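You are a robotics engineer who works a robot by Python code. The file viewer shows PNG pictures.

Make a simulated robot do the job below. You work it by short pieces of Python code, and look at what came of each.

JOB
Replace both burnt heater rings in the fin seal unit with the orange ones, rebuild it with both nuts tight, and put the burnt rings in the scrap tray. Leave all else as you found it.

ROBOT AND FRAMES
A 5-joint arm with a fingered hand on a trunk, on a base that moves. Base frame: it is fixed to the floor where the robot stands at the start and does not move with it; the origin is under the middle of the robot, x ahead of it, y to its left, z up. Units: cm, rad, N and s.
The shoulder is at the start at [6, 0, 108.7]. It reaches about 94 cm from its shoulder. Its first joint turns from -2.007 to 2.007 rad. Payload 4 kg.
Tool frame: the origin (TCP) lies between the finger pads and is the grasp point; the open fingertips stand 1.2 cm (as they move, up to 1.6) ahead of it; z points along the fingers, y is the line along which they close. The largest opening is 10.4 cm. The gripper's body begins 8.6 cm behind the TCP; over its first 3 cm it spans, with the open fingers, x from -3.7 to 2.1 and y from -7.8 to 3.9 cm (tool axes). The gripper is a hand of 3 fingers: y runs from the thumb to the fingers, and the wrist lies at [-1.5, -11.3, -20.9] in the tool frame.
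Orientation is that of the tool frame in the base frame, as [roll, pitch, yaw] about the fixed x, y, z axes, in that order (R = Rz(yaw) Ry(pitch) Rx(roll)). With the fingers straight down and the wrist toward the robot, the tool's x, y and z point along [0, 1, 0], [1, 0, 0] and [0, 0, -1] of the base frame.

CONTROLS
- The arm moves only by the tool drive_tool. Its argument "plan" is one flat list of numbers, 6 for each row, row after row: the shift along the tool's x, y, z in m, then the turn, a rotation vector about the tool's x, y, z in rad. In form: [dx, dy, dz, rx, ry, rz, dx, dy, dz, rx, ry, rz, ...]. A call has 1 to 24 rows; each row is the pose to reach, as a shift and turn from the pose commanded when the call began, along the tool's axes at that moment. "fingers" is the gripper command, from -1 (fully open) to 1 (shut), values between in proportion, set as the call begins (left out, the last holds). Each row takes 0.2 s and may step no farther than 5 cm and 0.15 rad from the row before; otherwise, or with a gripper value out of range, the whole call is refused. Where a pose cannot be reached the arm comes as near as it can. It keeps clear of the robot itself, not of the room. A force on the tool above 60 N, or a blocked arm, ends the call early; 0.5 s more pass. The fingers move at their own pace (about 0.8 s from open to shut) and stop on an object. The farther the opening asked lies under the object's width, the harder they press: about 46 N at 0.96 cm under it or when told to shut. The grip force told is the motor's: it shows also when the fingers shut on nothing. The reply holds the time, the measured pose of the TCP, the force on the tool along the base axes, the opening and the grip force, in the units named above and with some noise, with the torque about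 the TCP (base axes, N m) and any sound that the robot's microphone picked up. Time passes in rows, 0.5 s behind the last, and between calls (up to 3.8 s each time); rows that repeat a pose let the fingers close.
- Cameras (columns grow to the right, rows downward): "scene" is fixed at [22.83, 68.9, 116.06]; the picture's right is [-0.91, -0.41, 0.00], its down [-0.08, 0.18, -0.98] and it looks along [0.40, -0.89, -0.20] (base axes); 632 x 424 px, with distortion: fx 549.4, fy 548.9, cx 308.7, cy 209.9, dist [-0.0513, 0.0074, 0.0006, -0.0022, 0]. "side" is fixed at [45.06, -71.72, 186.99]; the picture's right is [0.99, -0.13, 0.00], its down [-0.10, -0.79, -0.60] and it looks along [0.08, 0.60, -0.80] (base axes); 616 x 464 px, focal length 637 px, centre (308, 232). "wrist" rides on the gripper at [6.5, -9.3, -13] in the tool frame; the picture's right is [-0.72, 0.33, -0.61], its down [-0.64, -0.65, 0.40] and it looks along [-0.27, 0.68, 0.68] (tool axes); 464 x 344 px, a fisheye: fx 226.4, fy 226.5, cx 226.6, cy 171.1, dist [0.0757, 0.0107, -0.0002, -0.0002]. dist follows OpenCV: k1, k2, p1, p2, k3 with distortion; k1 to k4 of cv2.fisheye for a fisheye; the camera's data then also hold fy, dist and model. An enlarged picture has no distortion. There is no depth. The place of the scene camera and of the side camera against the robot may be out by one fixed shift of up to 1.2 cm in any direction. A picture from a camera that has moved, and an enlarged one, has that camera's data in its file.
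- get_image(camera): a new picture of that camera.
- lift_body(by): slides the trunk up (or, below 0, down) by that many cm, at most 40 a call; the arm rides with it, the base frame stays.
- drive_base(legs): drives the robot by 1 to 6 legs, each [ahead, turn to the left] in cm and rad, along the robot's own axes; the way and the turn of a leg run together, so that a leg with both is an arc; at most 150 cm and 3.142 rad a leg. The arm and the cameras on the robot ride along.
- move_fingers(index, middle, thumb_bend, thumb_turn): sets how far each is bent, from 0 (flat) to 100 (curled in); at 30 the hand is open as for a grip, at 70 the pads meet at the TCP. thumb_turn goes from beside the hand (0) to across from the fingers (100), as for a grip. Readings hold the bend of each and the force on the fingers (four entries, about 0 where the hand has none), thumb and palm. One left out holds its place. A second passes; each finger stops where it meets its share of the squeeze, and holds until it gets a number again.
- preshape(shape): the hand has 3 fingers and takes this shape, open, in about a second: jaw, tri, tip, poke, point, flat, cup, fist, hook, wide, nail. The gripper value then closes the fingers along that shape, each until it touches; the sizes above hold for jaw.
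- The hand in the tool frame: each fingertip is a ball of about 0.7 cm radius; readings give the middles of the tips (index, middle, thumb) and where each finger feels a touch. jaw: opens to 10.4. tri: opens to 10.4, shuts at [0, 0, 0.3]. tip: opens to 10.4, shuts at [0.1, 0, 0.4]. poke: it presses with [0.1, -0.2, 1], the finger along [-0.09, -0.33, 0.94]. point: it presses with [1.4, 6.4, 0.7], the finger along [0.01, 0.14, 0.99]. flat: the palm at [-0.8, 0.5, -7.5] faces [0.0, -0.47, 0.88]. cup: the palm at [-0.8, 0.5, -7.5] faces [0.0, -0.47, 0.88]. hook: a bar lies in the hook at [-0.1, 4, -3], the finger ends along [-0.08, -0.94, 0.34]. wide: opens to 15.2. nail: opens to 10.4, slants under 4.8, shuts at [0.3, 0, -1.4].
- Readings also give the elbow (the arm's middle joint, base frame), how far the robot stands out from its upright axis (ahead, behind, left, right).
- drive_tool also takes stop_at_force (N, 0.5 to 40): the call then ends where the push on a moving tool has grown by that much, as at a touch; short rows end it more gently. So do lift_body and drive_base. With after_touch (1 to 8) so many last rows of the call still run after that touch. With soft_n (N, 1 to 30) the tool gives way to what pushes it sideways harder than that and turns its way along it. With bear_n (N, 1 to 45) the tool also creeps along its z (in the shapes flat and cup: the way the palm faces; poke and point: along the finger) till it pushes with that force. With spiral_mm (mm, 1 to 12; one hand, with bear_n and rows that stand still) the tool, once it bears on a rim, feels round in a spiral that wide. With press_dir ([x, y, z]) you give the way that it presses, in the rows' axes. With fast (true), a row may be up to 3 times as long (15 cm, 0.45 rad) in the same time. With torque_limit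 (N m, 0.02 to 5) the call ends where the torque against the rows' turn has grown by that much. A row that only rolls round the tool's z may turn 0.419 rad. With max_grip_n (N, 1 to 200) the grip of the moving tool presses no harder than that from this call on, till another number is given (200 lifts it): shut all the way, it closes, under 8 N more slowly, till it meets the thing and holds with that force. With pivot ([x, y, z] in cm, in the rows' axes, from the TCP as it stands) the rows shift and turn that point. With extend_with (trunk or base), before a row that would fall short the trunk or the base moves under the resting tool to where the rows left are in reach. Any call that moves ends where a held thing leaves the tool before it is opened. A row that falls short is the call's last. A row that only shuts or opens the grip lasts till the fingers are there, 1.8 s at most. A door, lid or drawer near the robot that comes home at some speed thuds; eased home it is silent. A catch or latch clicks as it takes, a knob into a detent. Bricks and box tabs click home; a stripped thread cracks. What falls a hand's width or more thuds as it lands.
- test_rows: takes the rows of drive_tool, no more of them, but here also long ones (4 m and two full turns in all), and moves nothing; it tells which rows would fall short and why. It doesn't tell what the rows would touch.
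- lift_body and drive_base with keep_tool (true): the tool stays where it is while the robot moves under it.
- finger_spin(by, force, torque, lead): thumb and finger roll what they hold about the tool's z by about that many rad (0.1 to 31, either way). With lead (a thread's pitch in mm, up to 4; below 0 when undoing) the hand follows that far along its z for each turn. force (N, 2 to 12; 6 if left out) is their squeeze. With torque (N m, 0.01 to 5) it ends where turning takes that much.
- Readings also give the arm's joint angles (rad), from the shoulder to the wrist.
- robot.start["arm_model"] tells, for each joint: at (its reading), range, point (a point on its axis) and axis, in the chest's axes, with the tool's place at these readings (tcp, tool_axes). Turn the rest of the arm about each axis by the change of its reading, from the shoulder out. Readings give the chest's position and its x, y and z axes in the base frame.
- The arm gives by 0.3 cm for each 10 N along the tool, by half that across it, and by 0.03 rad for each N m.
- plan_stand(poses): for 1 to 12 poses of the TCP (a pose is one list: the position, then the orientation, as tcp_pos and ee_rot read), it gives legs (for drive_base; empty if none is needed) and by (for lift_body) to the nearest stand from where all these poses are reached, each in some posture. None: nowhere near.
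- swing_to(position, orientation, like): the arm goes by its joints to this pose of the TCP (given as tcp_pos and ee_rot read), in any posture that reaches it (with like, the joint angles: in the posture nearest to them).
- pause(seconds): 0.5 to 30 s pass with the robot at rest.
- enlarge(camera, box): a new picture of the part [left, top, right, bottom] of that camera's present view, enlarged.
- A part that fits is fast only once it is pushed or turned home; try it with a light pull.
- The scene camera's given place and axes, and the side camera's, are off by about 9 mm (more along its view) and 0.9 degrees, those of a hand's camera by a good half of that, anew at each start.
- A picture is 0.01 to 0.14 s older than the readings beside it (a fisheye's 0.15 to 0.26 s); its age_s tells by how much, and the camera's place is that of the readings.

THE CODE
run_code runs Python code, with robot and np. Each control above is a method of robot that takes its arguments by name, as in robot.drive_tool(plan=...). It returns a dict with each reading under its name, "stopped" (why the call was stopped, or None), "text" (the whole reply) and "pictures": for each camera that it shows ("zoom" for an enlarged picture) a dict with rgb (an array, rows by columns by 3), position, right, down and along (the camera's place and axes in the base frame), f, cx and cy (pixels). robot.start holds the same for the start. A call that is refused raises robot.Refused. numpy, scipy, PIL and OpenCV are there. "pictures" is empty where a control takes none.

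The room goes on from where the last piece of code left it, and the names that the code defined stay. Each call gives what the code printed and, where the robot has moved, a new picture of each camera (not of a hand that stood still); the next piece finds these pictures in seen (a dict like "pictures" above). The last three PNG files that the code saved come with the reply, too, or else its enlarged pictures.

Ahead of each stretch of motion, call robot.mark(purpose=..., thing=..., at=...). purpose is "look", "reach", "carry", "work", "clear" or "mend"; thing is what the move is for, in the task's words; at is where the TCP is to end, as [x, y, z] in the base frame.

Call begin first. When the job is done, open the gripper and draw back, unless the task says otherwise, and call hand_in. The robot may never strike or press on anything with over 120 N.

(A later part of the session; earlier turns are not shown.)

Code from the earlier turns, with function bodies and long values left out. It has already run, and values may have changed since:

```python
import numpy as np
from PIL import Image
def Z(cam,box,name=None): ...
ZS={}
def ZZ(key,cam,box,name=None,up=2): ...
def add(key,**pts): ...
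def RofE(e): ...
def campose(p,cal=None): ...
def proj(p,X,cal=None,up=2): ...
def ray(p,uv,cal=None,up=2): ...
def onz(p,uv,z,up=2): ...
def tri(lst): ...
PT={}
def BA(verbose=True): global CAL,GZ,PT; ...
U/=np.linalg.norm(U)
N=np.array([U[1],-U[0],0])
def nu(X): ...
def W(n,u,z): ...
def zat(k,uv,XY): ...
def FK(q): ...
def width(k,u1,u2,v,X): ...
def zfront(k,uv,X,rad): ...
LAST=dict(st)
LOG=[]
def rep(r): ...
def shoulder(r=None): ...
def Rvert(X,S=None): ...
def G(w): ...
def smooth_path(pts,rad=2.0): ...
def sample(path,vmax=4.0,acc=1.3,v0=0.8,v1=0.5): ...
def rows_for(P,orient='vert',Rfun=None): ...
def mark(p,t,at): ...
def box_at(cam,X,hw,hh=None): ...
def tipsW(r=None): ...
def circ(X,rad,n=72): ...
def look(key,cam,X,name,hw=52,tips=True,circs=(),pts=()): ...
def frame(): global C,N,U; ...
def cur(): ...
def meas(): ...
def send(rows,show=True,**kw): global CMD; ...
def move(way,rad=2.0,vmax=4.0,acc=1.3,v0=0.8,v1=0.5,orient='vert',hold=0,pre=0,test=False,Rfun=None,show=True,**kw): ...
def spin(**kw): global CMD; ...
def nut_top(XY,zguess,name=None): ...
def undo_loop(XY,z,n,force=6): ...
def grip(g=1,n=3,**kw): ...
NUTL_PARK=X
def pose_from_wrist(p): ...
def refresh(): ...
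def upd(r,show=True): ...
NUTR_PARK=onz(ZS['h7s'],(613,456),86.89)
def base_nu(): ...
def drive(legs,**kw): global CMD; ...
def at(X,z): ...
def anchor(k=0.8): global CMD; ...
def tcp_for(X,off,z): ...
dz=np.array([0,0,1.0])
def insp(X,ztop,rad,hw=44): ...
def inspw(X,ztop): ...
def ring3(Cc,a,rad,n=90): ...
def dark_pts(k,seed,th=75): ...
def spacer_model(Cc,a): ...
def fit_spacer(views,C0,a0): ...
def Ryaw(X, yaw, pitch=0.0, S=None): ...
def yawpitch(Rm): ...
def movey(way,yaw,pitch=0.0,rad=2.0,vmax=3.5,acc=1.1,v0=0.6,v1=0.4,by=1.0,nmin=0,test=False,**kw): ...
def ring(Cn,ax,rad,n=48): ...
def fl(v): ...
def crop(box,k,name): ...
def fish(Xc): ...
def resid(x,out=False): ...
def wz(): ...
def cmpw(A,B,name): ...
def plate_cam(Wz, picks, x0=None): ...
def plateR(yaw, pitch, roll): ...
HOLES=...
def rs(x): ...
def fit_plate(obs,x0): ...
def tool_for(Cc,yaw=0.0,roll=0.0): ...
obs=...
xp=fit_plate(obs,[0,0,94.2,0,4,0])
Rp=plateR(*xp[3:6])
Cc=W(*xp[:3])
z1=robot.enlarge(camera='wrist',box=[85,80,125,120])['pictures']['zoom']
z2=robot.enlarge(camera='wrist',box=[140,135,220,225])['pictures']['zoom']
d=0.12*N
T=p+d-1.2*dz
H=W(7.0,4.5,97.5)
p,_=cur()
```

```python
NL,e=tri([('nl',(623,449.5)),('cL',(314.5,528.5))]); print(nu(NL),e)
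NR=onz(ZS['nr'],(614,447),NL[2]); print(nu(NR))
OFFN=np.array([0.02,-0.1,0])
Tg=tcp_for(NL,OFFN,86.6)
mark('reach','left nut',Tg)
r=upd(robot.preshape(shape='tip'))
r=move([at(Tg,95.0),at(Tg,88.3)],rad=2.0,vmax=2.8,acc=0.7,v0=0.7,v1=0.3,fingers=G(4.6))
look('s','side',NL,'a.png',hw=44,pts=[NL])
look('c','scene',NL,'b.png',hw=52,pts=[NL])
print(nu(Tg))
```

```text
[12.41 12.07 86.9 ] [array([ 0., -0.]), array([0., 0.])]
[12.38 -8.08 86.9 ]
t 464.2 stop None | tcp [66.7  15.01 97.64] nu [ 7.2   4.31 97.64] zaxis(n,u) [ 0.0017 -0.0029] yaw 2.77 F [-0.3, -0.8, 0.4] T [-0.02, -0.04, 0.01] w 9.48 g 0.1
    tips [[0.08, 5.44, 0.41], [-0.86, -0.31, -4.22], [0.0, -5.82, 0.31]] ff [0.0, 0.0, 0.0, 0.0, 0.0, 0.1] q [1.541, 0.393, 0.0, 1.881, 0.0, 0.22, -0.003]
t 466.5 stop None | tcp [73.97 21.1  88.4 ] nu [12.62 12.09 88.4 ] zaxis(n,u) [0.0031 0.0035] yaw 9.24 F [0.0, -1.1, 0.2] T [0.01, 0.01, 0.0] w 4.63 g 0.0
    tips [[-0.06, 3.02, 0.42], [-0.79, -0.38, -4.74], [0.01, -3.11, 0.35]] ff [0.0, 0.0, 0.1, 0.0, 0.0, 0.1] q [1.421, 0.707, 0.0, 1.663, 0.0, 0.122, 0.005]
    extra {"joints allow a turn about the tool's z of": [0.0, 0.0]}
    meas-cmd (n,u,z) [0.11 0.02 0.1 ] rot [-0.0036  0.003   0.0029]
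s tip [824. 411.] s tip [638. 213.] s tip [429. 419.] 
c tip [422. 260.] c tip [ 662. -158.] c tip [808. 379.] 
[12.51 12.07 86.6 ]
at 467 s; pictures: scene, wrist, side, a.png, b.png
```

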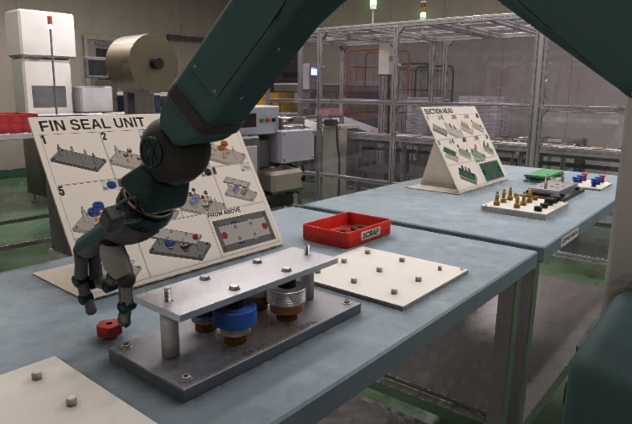

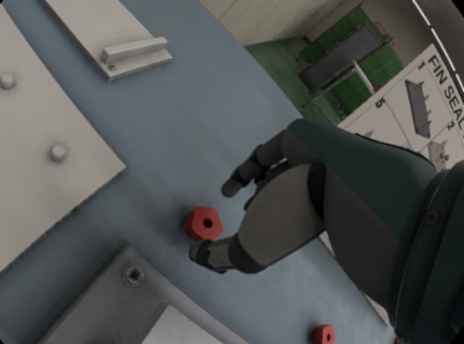

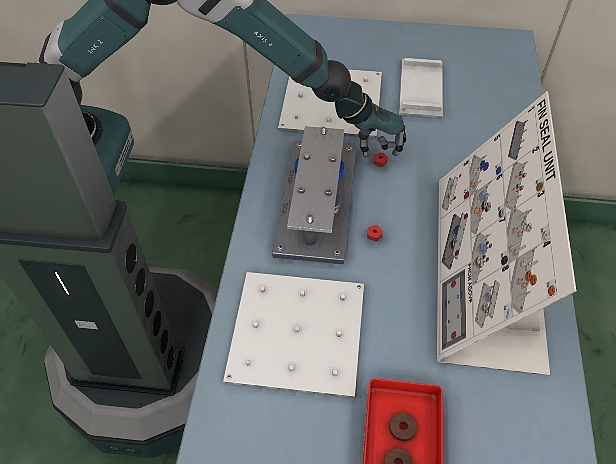

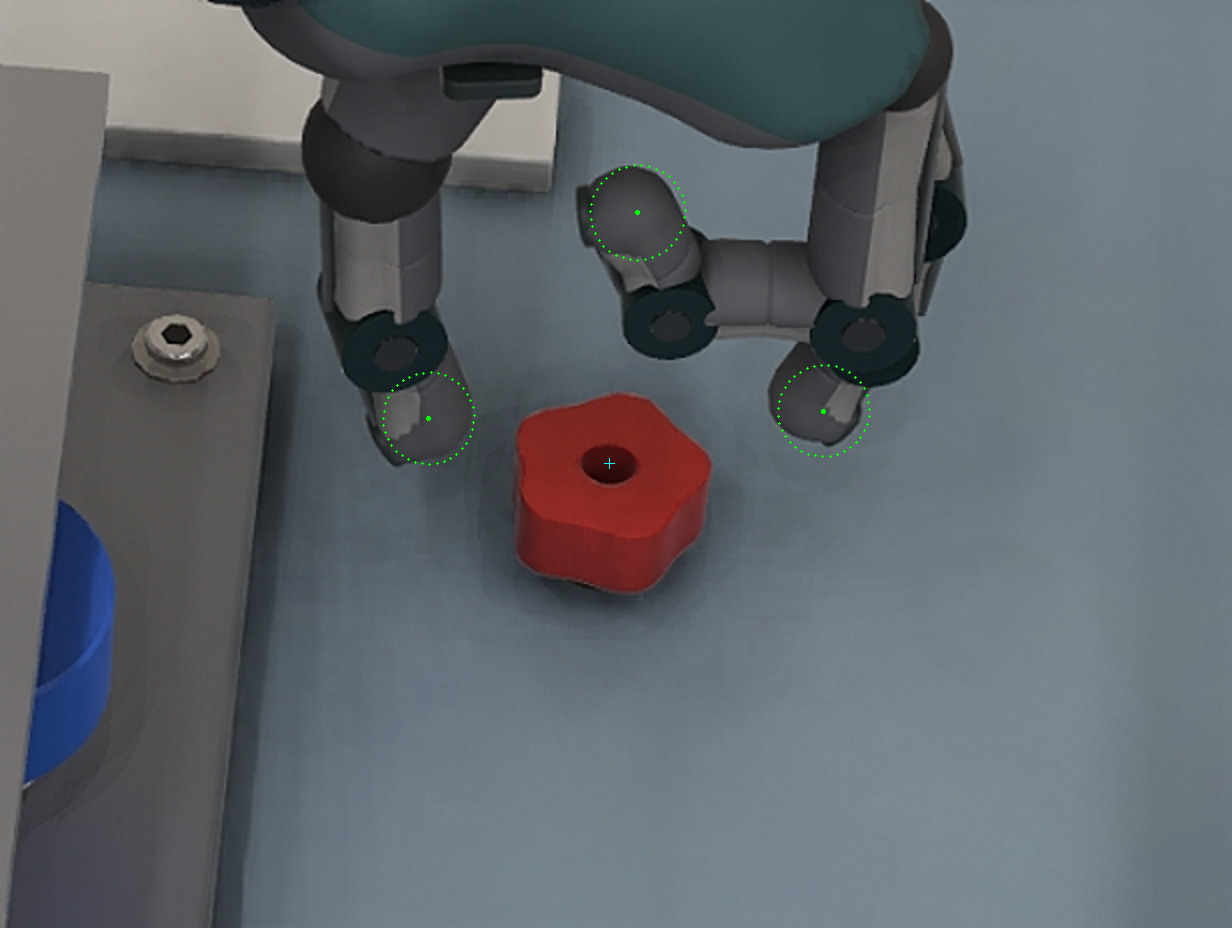

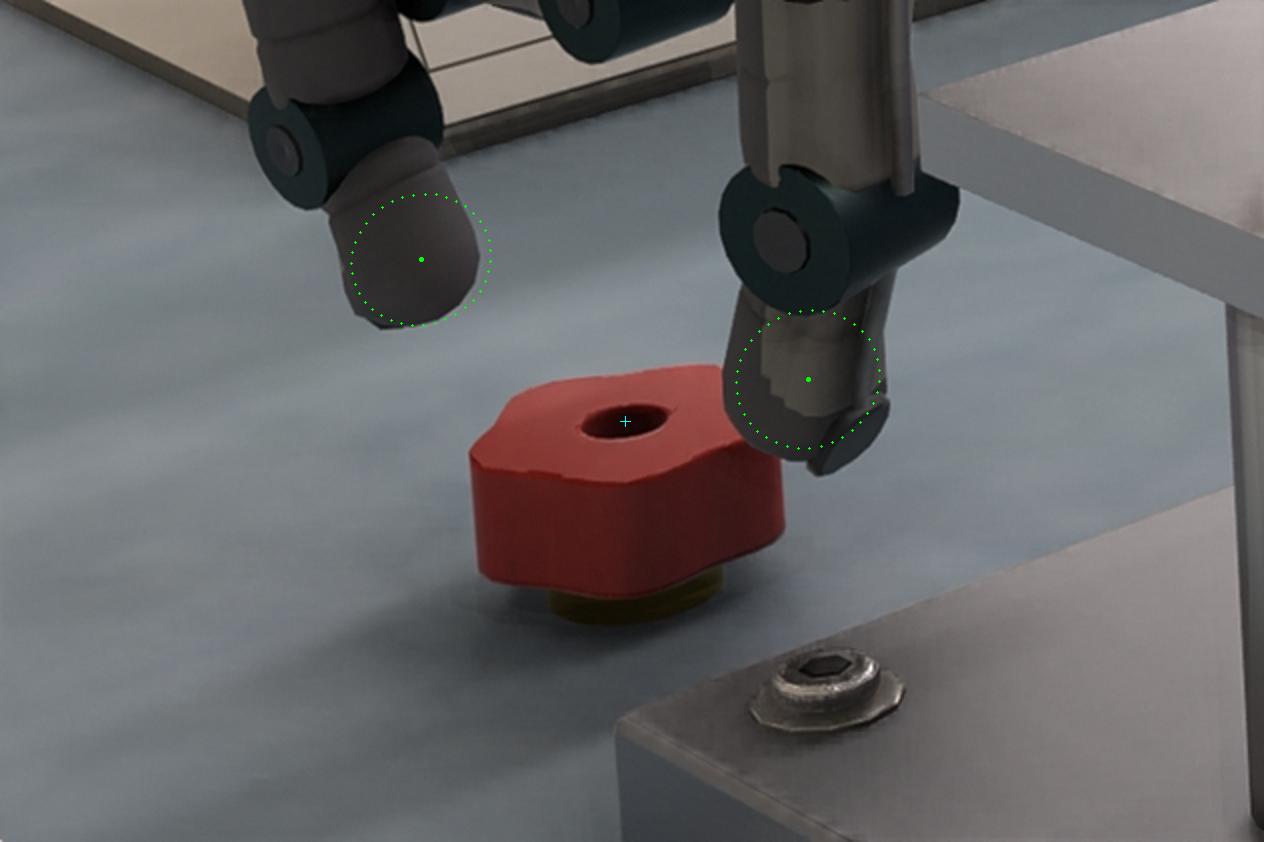

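```python
T2=at(Tg-0.17*U-0.02*N,86.55)
mark('reach','left nut',T2)
r=move([T2],vmax=0.6,acc=0.2,v0=0.35,v1=0.2,fingers=G(4.0),stop_at_force=4)
r=grip(1,3,max_grip_n=9)
print(LAST.get('touch'))
look('s','side',NL,'a.png',hw=44,pts=[NL])
look('c','scene',NL,'b.png',hw=52,pts=[NL])
```

```text
t 467.7 stop None | tcp [73.91 20.84 86.67] nu [12.63 11.82 86.67] zaxis(n,u) [0.0034 0.0016] yaw 9.13 F [-0.6, -0.2, 0.1] T [0.04, 0.01, 0.0] w 4.06 g 0.1
    tips [[0.02, 2.7, 0.42], [-0.79, -0.38, -4.74], [-0.04, -2.79, 0.27]] ff [0.1, 0.0, 0.0, 0.0, 0.0, 0.0] q [1.426, 0.738, 0.0, 1.665, 0.0, 0.089, 0.002]
    extra {"joints allow a turn about the tool's z of": [0.0, 0.0]}
    meas-cmd (n,u,z) [ 0.14 -0.08  0.12] rot [-0.0036  0.001   0.0023]
t 469.6 stop None | tcp [73.91 20.85 86.66] nu [12.63 11.83 86.66] zaxis(n,u) [0.0034 0.0016] yaw 9.13 F [0.1, -0.2, -0.6] T [0.05, 0.04, 0.04] w 2.52 g 8.9
    tips [[0.04, 1.94, 0.47], [-0.88, -0.32, -5.65], [-0.09, -1.94, 0.29]] ff [7.1, 0.1, 0.1, 0.0, 7.3, 0.0] q [1.426, 0.738, 0.0, 1.665, 0.0, 0.089, 0.002]
    extra {'mean force': [0.08, 0.06, -0.07], 'touch': [[0.19, 1.51, 0.42], None, [0.12, -1.49, 0.33]], "joints allow a turn about the tool's z of": [0.0, 0.0]}
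    meas-cmd (n,u,z) [ 0.14 -0.07  0.11] rot [-0.0036  0.001   0.0023]
[[0.19, 1.51, 0.42], None, [0.12, -1.49, 0.33]]
s tip [742. 501.] s tip [637. 268.] s tip [496. 508.] 
c tip [514. 432.] c tip [691. -92.] c tip [770. 494.]
at 470 s; pictures: scene, wrist, side, a.png, b.png
```

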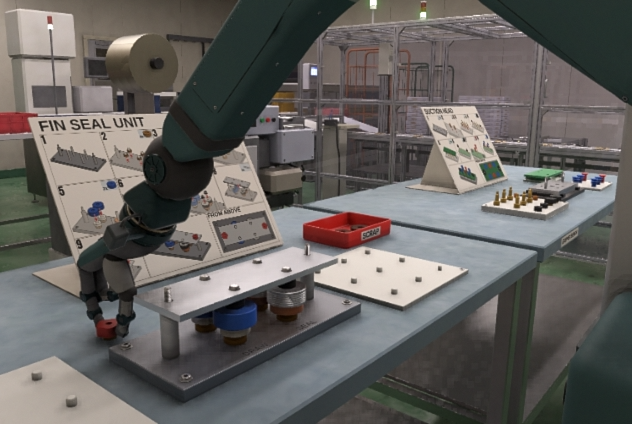

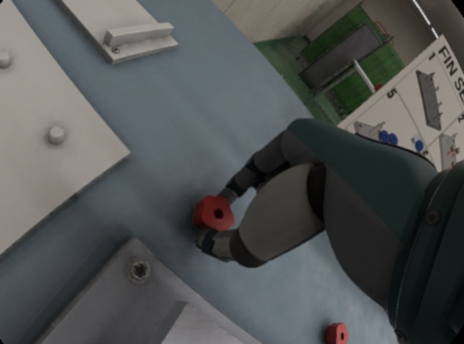

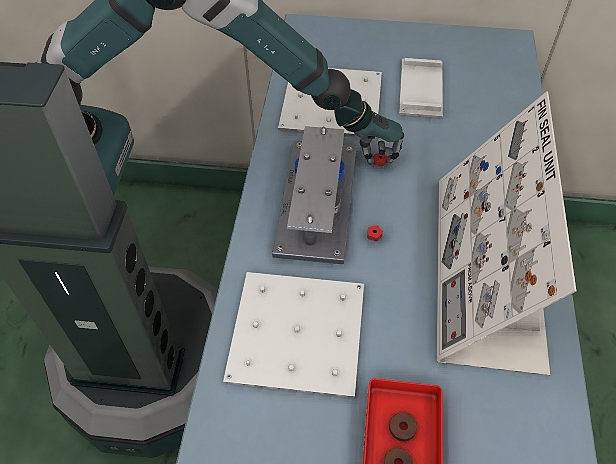

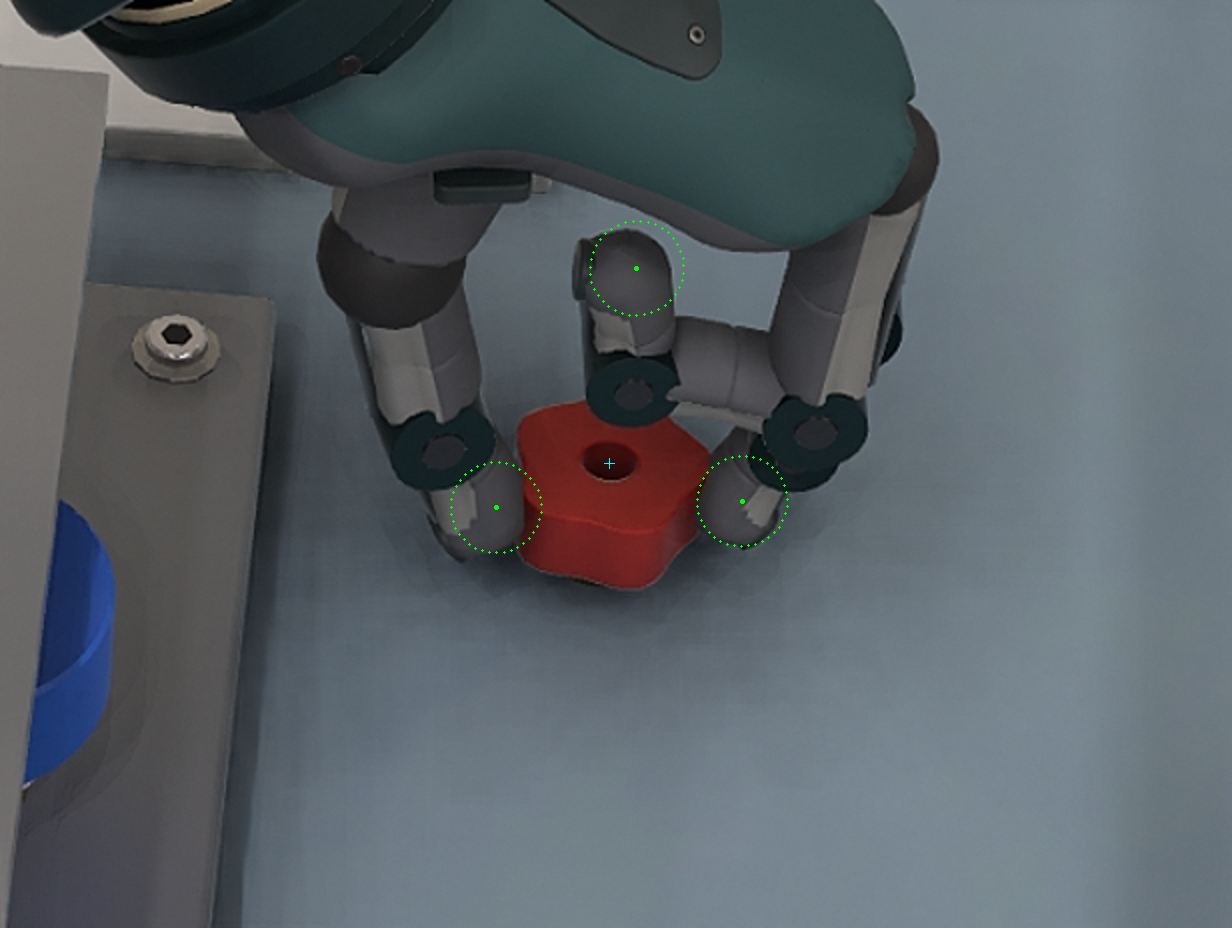

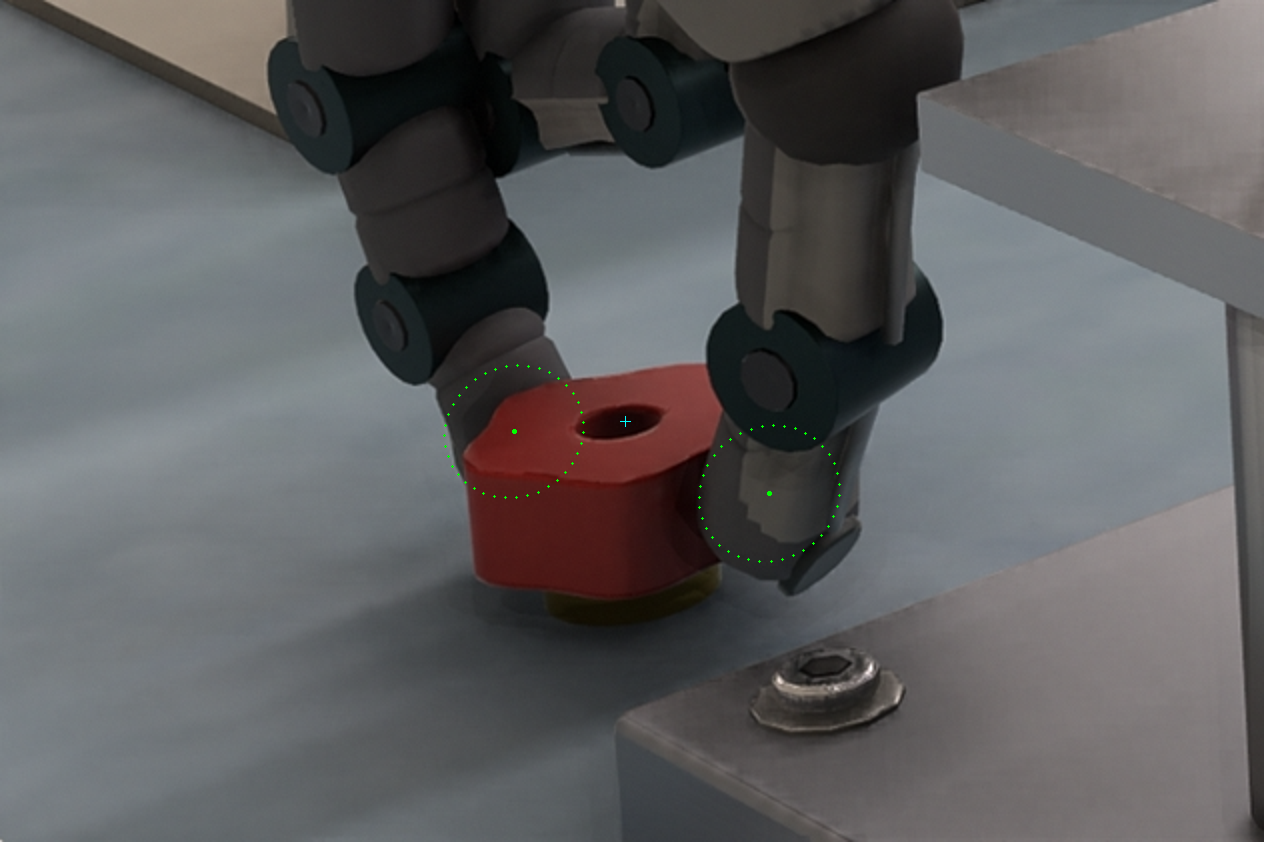

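```python
p,Rc=cur()
Xn,e=tri([('s',(609.5,461)),('c',(619,422))]); print(nu(Xn),e)
OFFN=Rc.T@(Xn-p); print(OFFN.round(2))
STL=at(PT['nutL'],94.64); STR=at(PT['nutR'],94.64)
H=tcp_for(STL,OFFN,96.6)
mark('carry','left nut',H)
r=move([at(p,97.6),at(H,97.8)+1.0*N,H],rad=3.0,vmax=2.8,acc=0.55,v0=0.35,v1=0.25)
p,Rc=cur(); Xt=p+Rc@OFFN; print(nu(Xt))
look('s','side',at(STL,96),'a.png',hw=44,tips=False,pts=[at(STL,Xt[2])])
look('c','scene',at(STL,95.5),'b.png',hw=52,tips=False,pts=[at(STL,Xt[2]),at(STL,Xt[2]-1.9)])
```

```text
[12.42 12.13 86.9 ] [array([ 0.4, -0.4]), array([0.7, 0.4])]
[ 0.24 -0.03 -0.35]
t 472.7 stop None | tcp [61.74 23.96 96.68] nu [ 0.07 11.65 96.68] zaxis(n,u) [0.0014 0.0013] yaw 11.07 F [0.0, 0.2, 0.7] T [0.01, 0.0, -0.02] w 2.57 g 8.1
    tips [[0.04, 1.94, 0.47], [-0.88, -0.17, -5.83], [-0.06, -2.04, 0.15]] ff [6.8, 0.0, 0.1, 0.0, 7.0, 0.1] q [1.391, 0.269, 0.0, 2.103, 0.0, 0.12, 0.002]
    extra {'touch': [[0.24, 1.47, 0.4], None, [0.21, -1.43, 0.33]], "joints allow a turn about the tool's z of": [0.0, 0.0]}
    meas-cmd (n,u,z) [-0.01  0.08  0.08] rot [-0.0016  0.001   0.0008]
[ 0.   11.79 96.95]
at 473 s; pictures: scene, wrist, side, a.png, b.png
```

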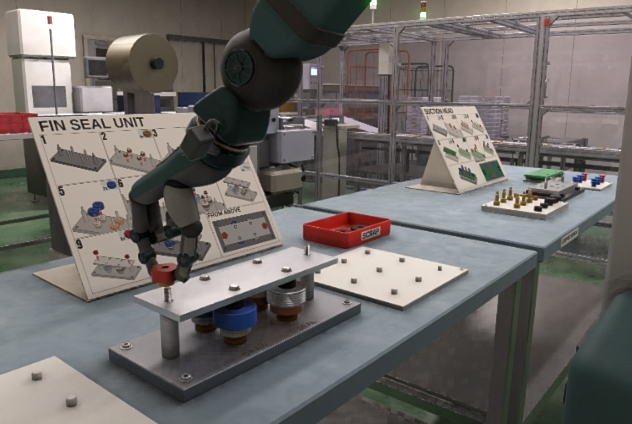

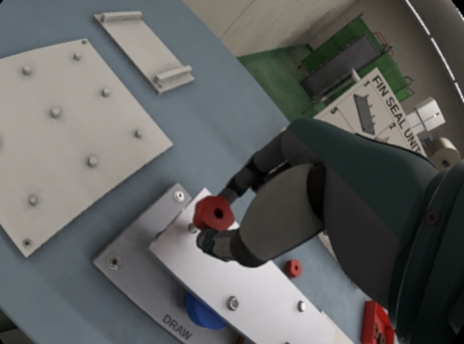

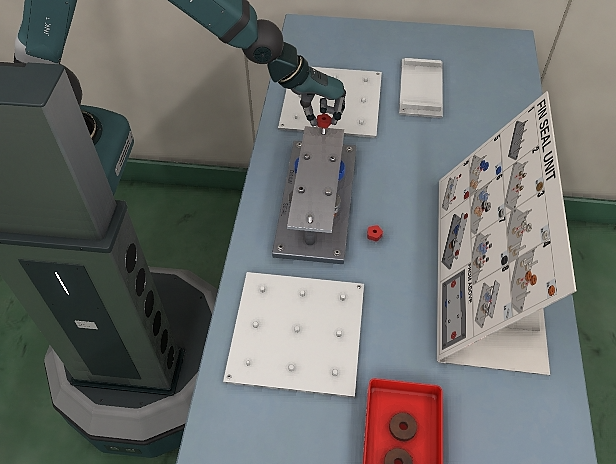

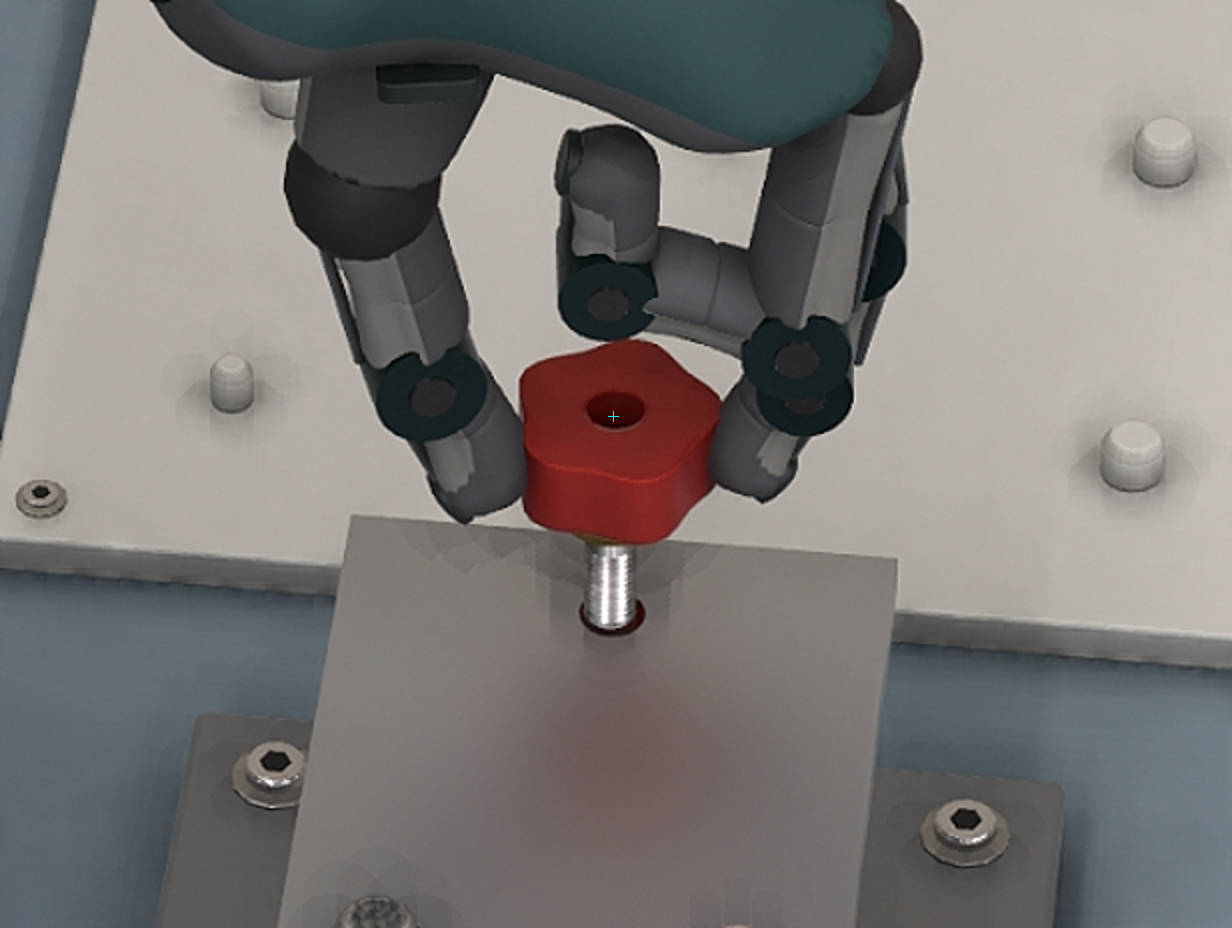

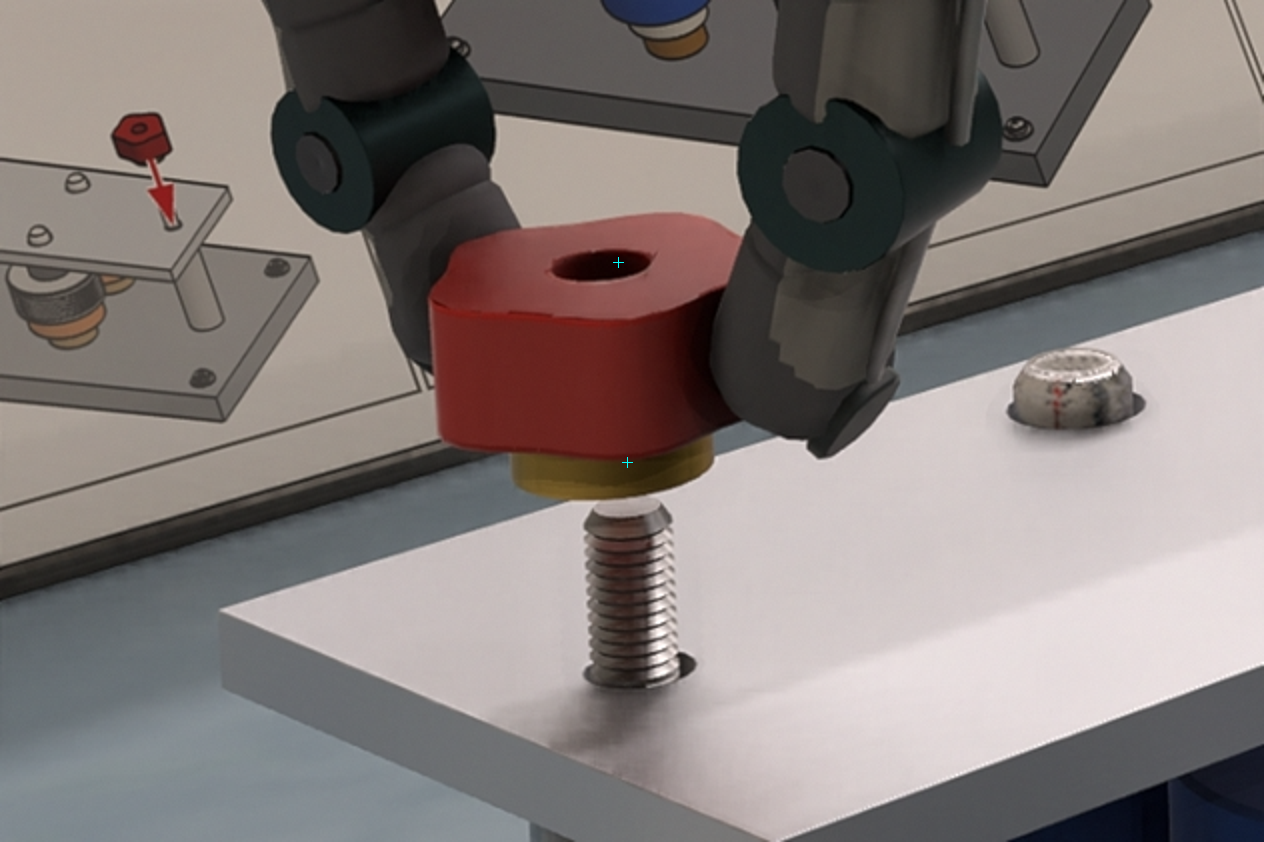

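```python
Xt,e=tri([('s',(615,410.5)),('c',(601.5,265))]); print(nu(Xt),e)
d=at(STL,Xt[2])-Xt; print('d',d@N,d@U)
assert np.linalg.norm(d)<0.5
p,_=cur(); depth=Xt[2]-95.45+0.05
mark('carry','left nut',p+d-depth*dz)
r=move([p+d-0.1*dz,p+d-depth*dz],rad=0.08,vmax=0.25,acc=0.05,v0=0.12,v1=0.12,orient='keep',stop_at_force=4)
print(depth,nut_top(STL,95.45))
look('s','side',at(STL,95),'a.png',hw=44,pts=[at(STL,95.45)])
look('c','scene',at(STL,95.0),'b.png',hw=52,pts=[at(STL,95.45),at(STL,95.45-1.9)])
```

```text
[ 0.02 11.94 96.95] [array([ 0.8, -0.9]), array([1.6, 1. ])]
d -0.022104424099743926 -0.14767575697059165
t 475.0 stop None | tcp [61.88 23.62 95.26] nu [ 0.3  11.36 95.26] zaxis(n,u) [0.0035 0.0007] yaw 10.96 F [-0.5, -1.3, 1.8] T [0.02, 0.01, -0.06] w 2.38 g 4.3
    tips [[0.01, 1.78, 0.35], [-0.88, -0.17, -5.83], [0.0, -2.07, 0.33]] ff [4.4, 0.0, 0.0, 0.1, 4.0, 0.1] q [1.396, 0.3, 0.0, 2.112, 0.0, 0.08, -0.002]
    extra {'touch': [[0.27, 1.41, 0.38], None, [0.2, -1.42, 0.36]], "joints allow a turn about the tool's z of": [0.0, 0.0]}
    meas-cmd (n,u,z) [ 0.24 -0.06  0.21] rot [-0.0036 -0.      0.    ]
1.5505577174865437 (95.443, 0.011)
s tip [748. 485.] s tip [626. 215.] s tip [488. 499.] 
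c tip [503. 376.] c tip [ 704. -263.] c tip [822. 448.]
at 475 s; pictures: scene, wrist, side, a.png, b.png
```

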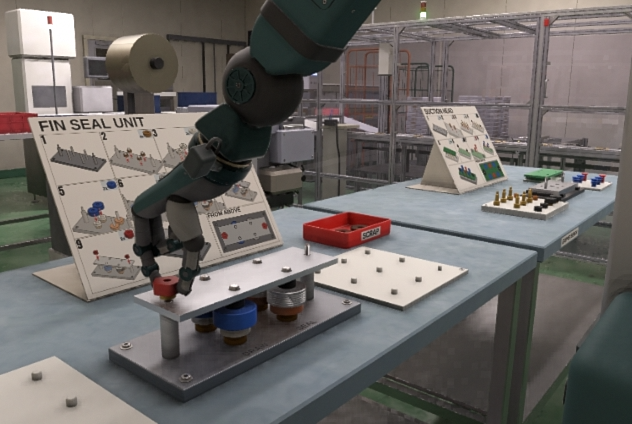

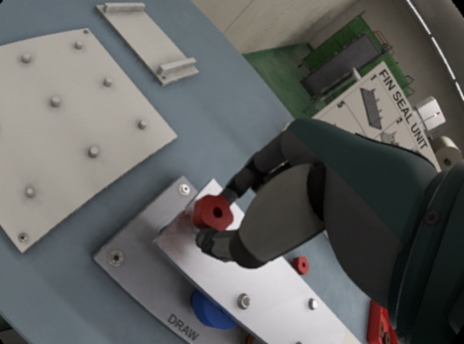

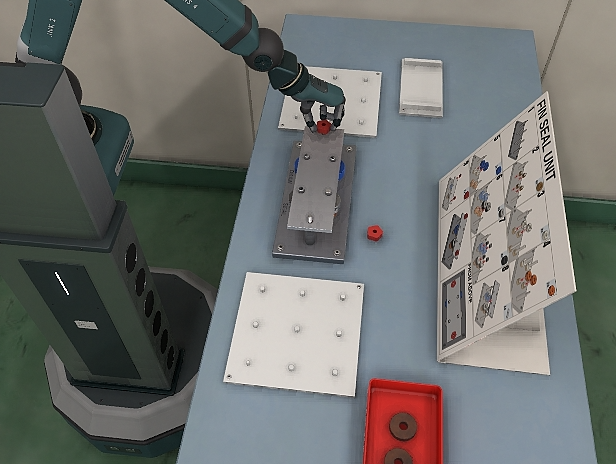

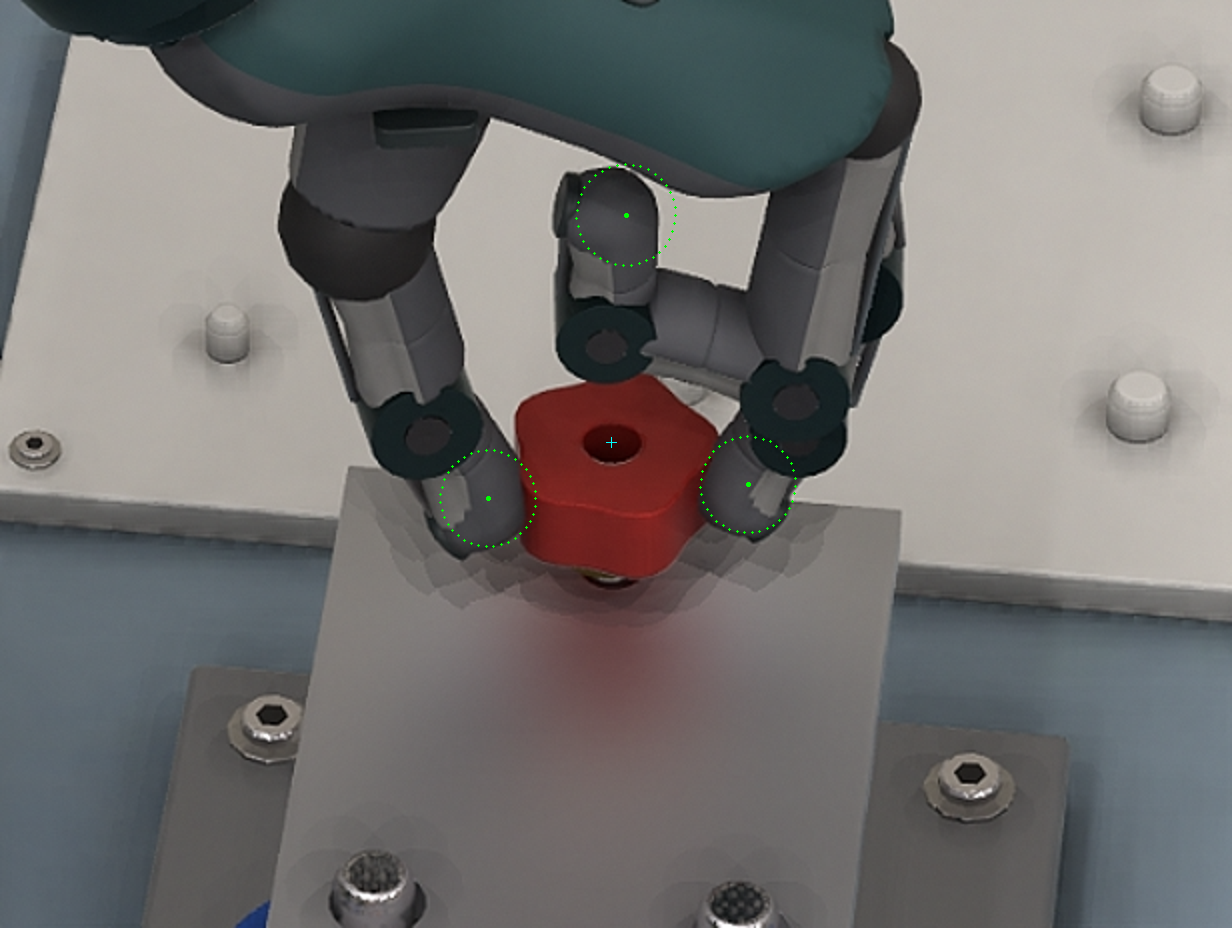

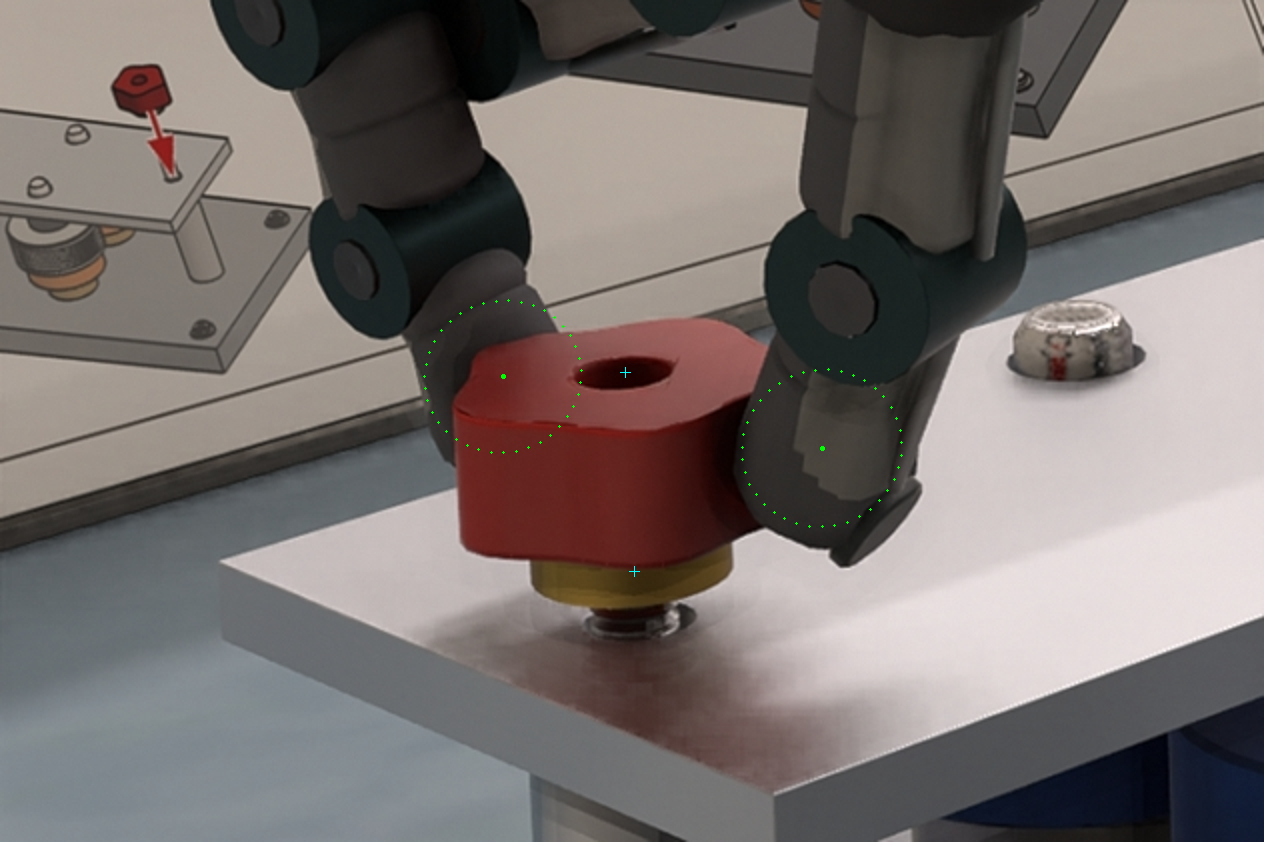

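```python
p,_=cur()
T=p+0.24*U-0.12*N-0.2*dz
mark('work','left nut',T)
r=move([T],vmax=0.2,acc=0.1,v0=0.05,v1=0.1,pre=1,fingers=G(3.7),max_grip_n=200)
print(nut_top(STL,95.45))
r=spin(by=6.3,force=7)
print(nut_top(STL,95.3))
look('s','side',at(STL,95),'a.png',hw=44,pts=[at(STL,95.3)])
look('c','scene',at(STL,95.0),'b.png',hw=52,pts=[at(STL,95.3)])
```

```text
t 476.7 stop None | tcp [61.68 24.07 95.08] nu [-0.02 11.74 95.08] zaxis(n,u) [0.0031 0.0027] yaw 11.07 F [-0.4, 0.0, -0.1] T [0.0, -0.03, 0.01] w 3.72 g 0.1
    tips [[0.01, 2.61, 0.45], [-0.93, -0.39, -4.71], [-0.01, -2.69, 0.36]] ff [0.0, 0.0, 0.0, 0.0, 0.1, 0.0] q [1.389, 0.3, 0.0, 2.119, 0.0, 0.073, 0.003]
    extra {"joints allow a turn about the tool's z of": [0.0, 0.0]}
    meas-cmd (n,u,z) [0.05 0.08 0.23] rot [-0.0036  0.002   0.0033]
(95.444, 0.012)
t 499.5 stop None | tcp [61.63 24.05 95.05] nu [-0.06 11.7  95.05] zaxis(n,u) [0.0031 0.0027] yaw 11.07 F [-0.2, 0.3, 0.0] T [0.0, -0.04, -0.03] w 3.07 g 0.0
    tips [[0.71, 2.41, 0.5], [-0.83, -0.23, -5.13], [-0.66, -2.33, 0.34]] ff [0.0, 0.0, 0.1, 0.1, 0.0, 0.0] q [1.391, 0.3, 0.0, 2.121, 0.0, 0.072, 0.003]
    extra {'mean force': [0.36, -0.45, -0.04], 'fingers rolled': 6.283, 'strokes': 10}
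(95.27, 0.015)
s tip [764. 449.] s tip [599. 244.] s tip [453. 524.] 
c tip [389. 442.] c tip [ 702. -150.] c tip [888. 474.]
at 500 s; pictures: scene, wrist, side, a.png, b.png
```

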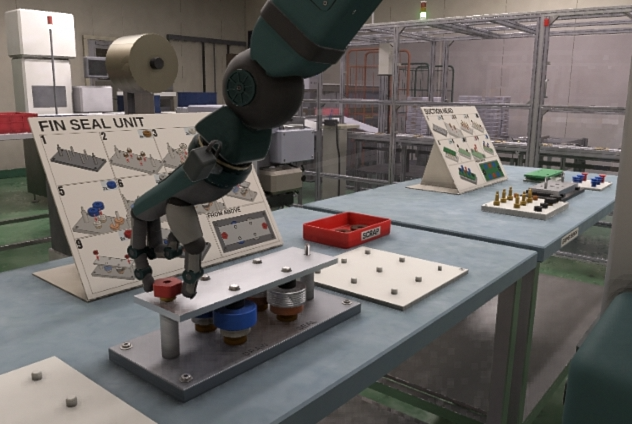

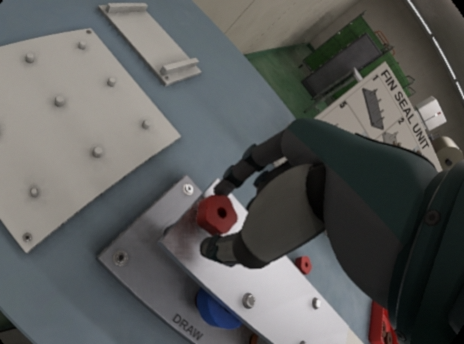

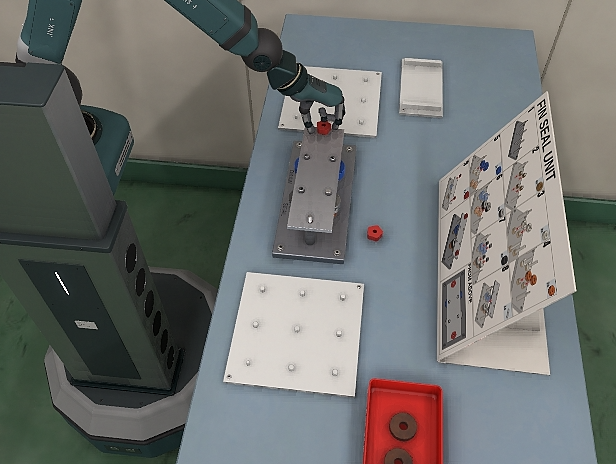

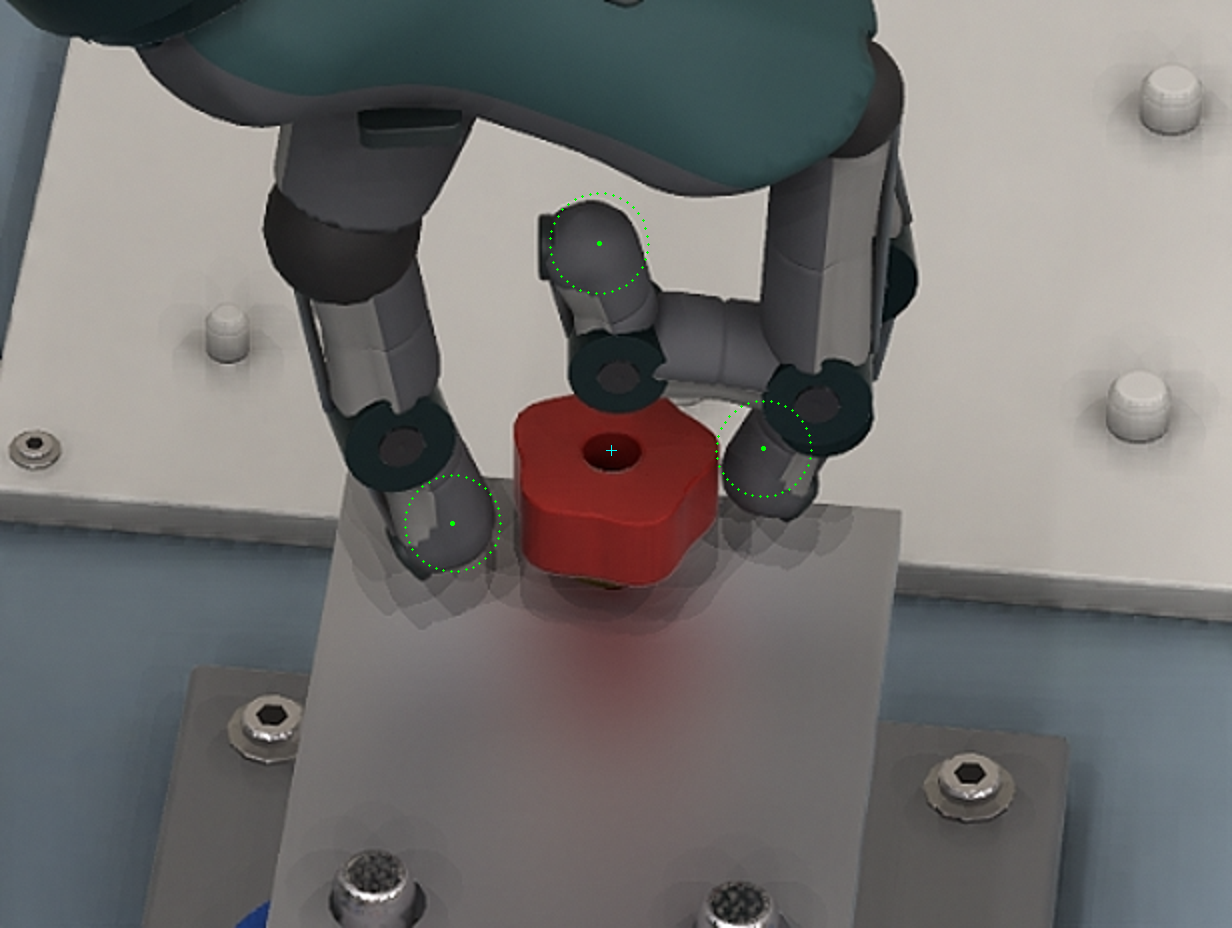

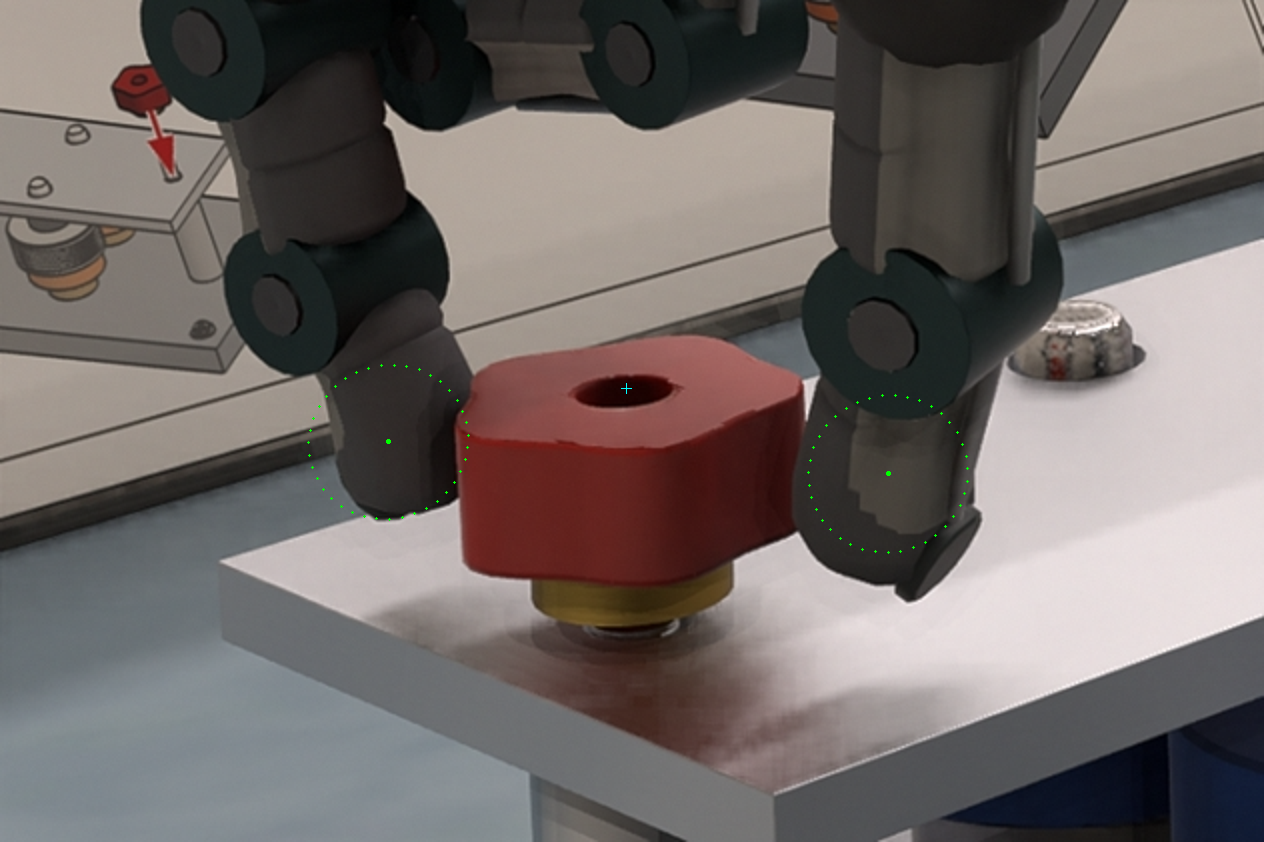

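```python
print(type(LOG),len(LOG))
for l in LOG:
    t=l if isinstance(l,str) else (l.get('text','') if isinstance(l,dict) else str(l))
    if 'strokes' in t or 'rolled' in t:
        print([x for x in t.split('\n') if any(k in x for k in ('t:','torque','stroke','rolled','stopp','ended','slip','sound','heard')) and not x.startswith(('fingert','chest','robot','stands'))]); 
print(LAST['text'])
```

```text
<class 'list'> 145
['t: 8.0', 'ee_rot: [-3.141, 0.0, 1.952]', 'wrist_torque: [0.03, -0.03, -0.04]', 'fingers rolled: 0.0', 'strokes: 0', 'stopped: the wrist has no room to roll']
['t: 14.9', 'ee_rot: [-3.141, 0.0, 1.952]', 'wrist_torque: [-0.01, -0.01, -0.03]', 'fingers rolled: -1.501', 'strokes: 3']
['t: 39.7', 'ee_rot: [-3.141, 0.0, 1.952]', 'wrist_torque: [0.02, -0.02, 0.0]', 'fingers rolled: -5.986', 'strokes: 11']
['t: 43.1', 'ee_rot: [-3.141, 0.0, 1.952]', 'wrist_torque: [0.03, -0.01, 0.01]', 'fingers rolled: 0.0', 'strokes: 0', 'stopped: the wrist has no room to roll']
['t: 67.5', 'ee_rot: [-3.141, 0.0, 1.952]', 'wrist_torque: [0.01, -0.02, 0.01]', 'fingers rolled: -6.301', 'strokes: 12']
['t: 92.2', 'ee_rot: [-3.141, 0.0, 1.952]', 'wrist_torque: [0.03, -0.01, 0.02]', 'fingers rolled: -6.336', 'strokes: 11']
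['t: 115.5', 'ee_rot: [-3.141, 0.0, 1.952]', 'wrist_torque: [0.01, 0.0, -0.02]', 'fingers rolled: -6.283', 'strokes: 10']
['t: 152.1', 'ee_rot: [-3.141, -0.001, 1.564]', 'wrist_torque: [-0.01, -0.01, -0.04]', 'fingers rolled: -6.266', 'strokes: 11']
['t: 176.7', 'ee_rot: [-3.141, -0.001, 1.564]', 'wrist_torque: [-0.04, 0.01, -0.04]', 'fingers rolled: -6.266', 'strokes: 11']
['t: 202.1', 'ee_rot: [-3.141, -0.001, 1.564]', 'wrist_torque: [-0.03, 0.03, 0.0]', 'fingers rolled: -6.65', 'strokes: 11']
['t: 499.5', 'ee_rot: [3.138, -0.002, 1.499]', 'wrist_torque: [0.0, -0.04, -0.03]', 'fingers rolled: 6.283', 'strokes: 10']
t: 499.5
tcp_pos: [61.63, 24.05, 95.05]
ee_rot: [3.138, -0.002, 1.499]
force: [-0.2, 0.3, 0.0]
mean force: [0.36, -0.45, -0.04]
wrist_torque: [0.0, -0.04, -0.03]
gripper_width: 3.07
grasp_force: 0.0
shape: tip
bend: [56.0, 95.0, 61.0, 100.0]
finger forces: [0.0, 0.0, 0.1, 0.1, 0.0, 0.0]
fingertips: [[0.71, 2.41, 0.5], [-0.83, -0.23, -5.13], [-0.66, -2.33, 0.34]]
joint angles: [1.391, 0.3, 0.0, 2.121, 0.0, 0.072, 0.003]
elbow: [23.94, 25.13, 140.13]
trunk travel left (down, up): [-60.0, 39.0]
robot x, y, heading: [9.02, 19.95, 1.322]
stands out: [28.6, 28.6, 32.6, 54.9]
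chest position: [8.96, 20.21, 108.75]
chest axes: [[0.2478, 0.9688, 0.0], [-0.9688, 0.2478, 0.0], [0.0, 0.0, 1.0]]
fingers rolled: 6.283
strokes: 10
at 500 s; pictures: none, as the robot has not moved
```

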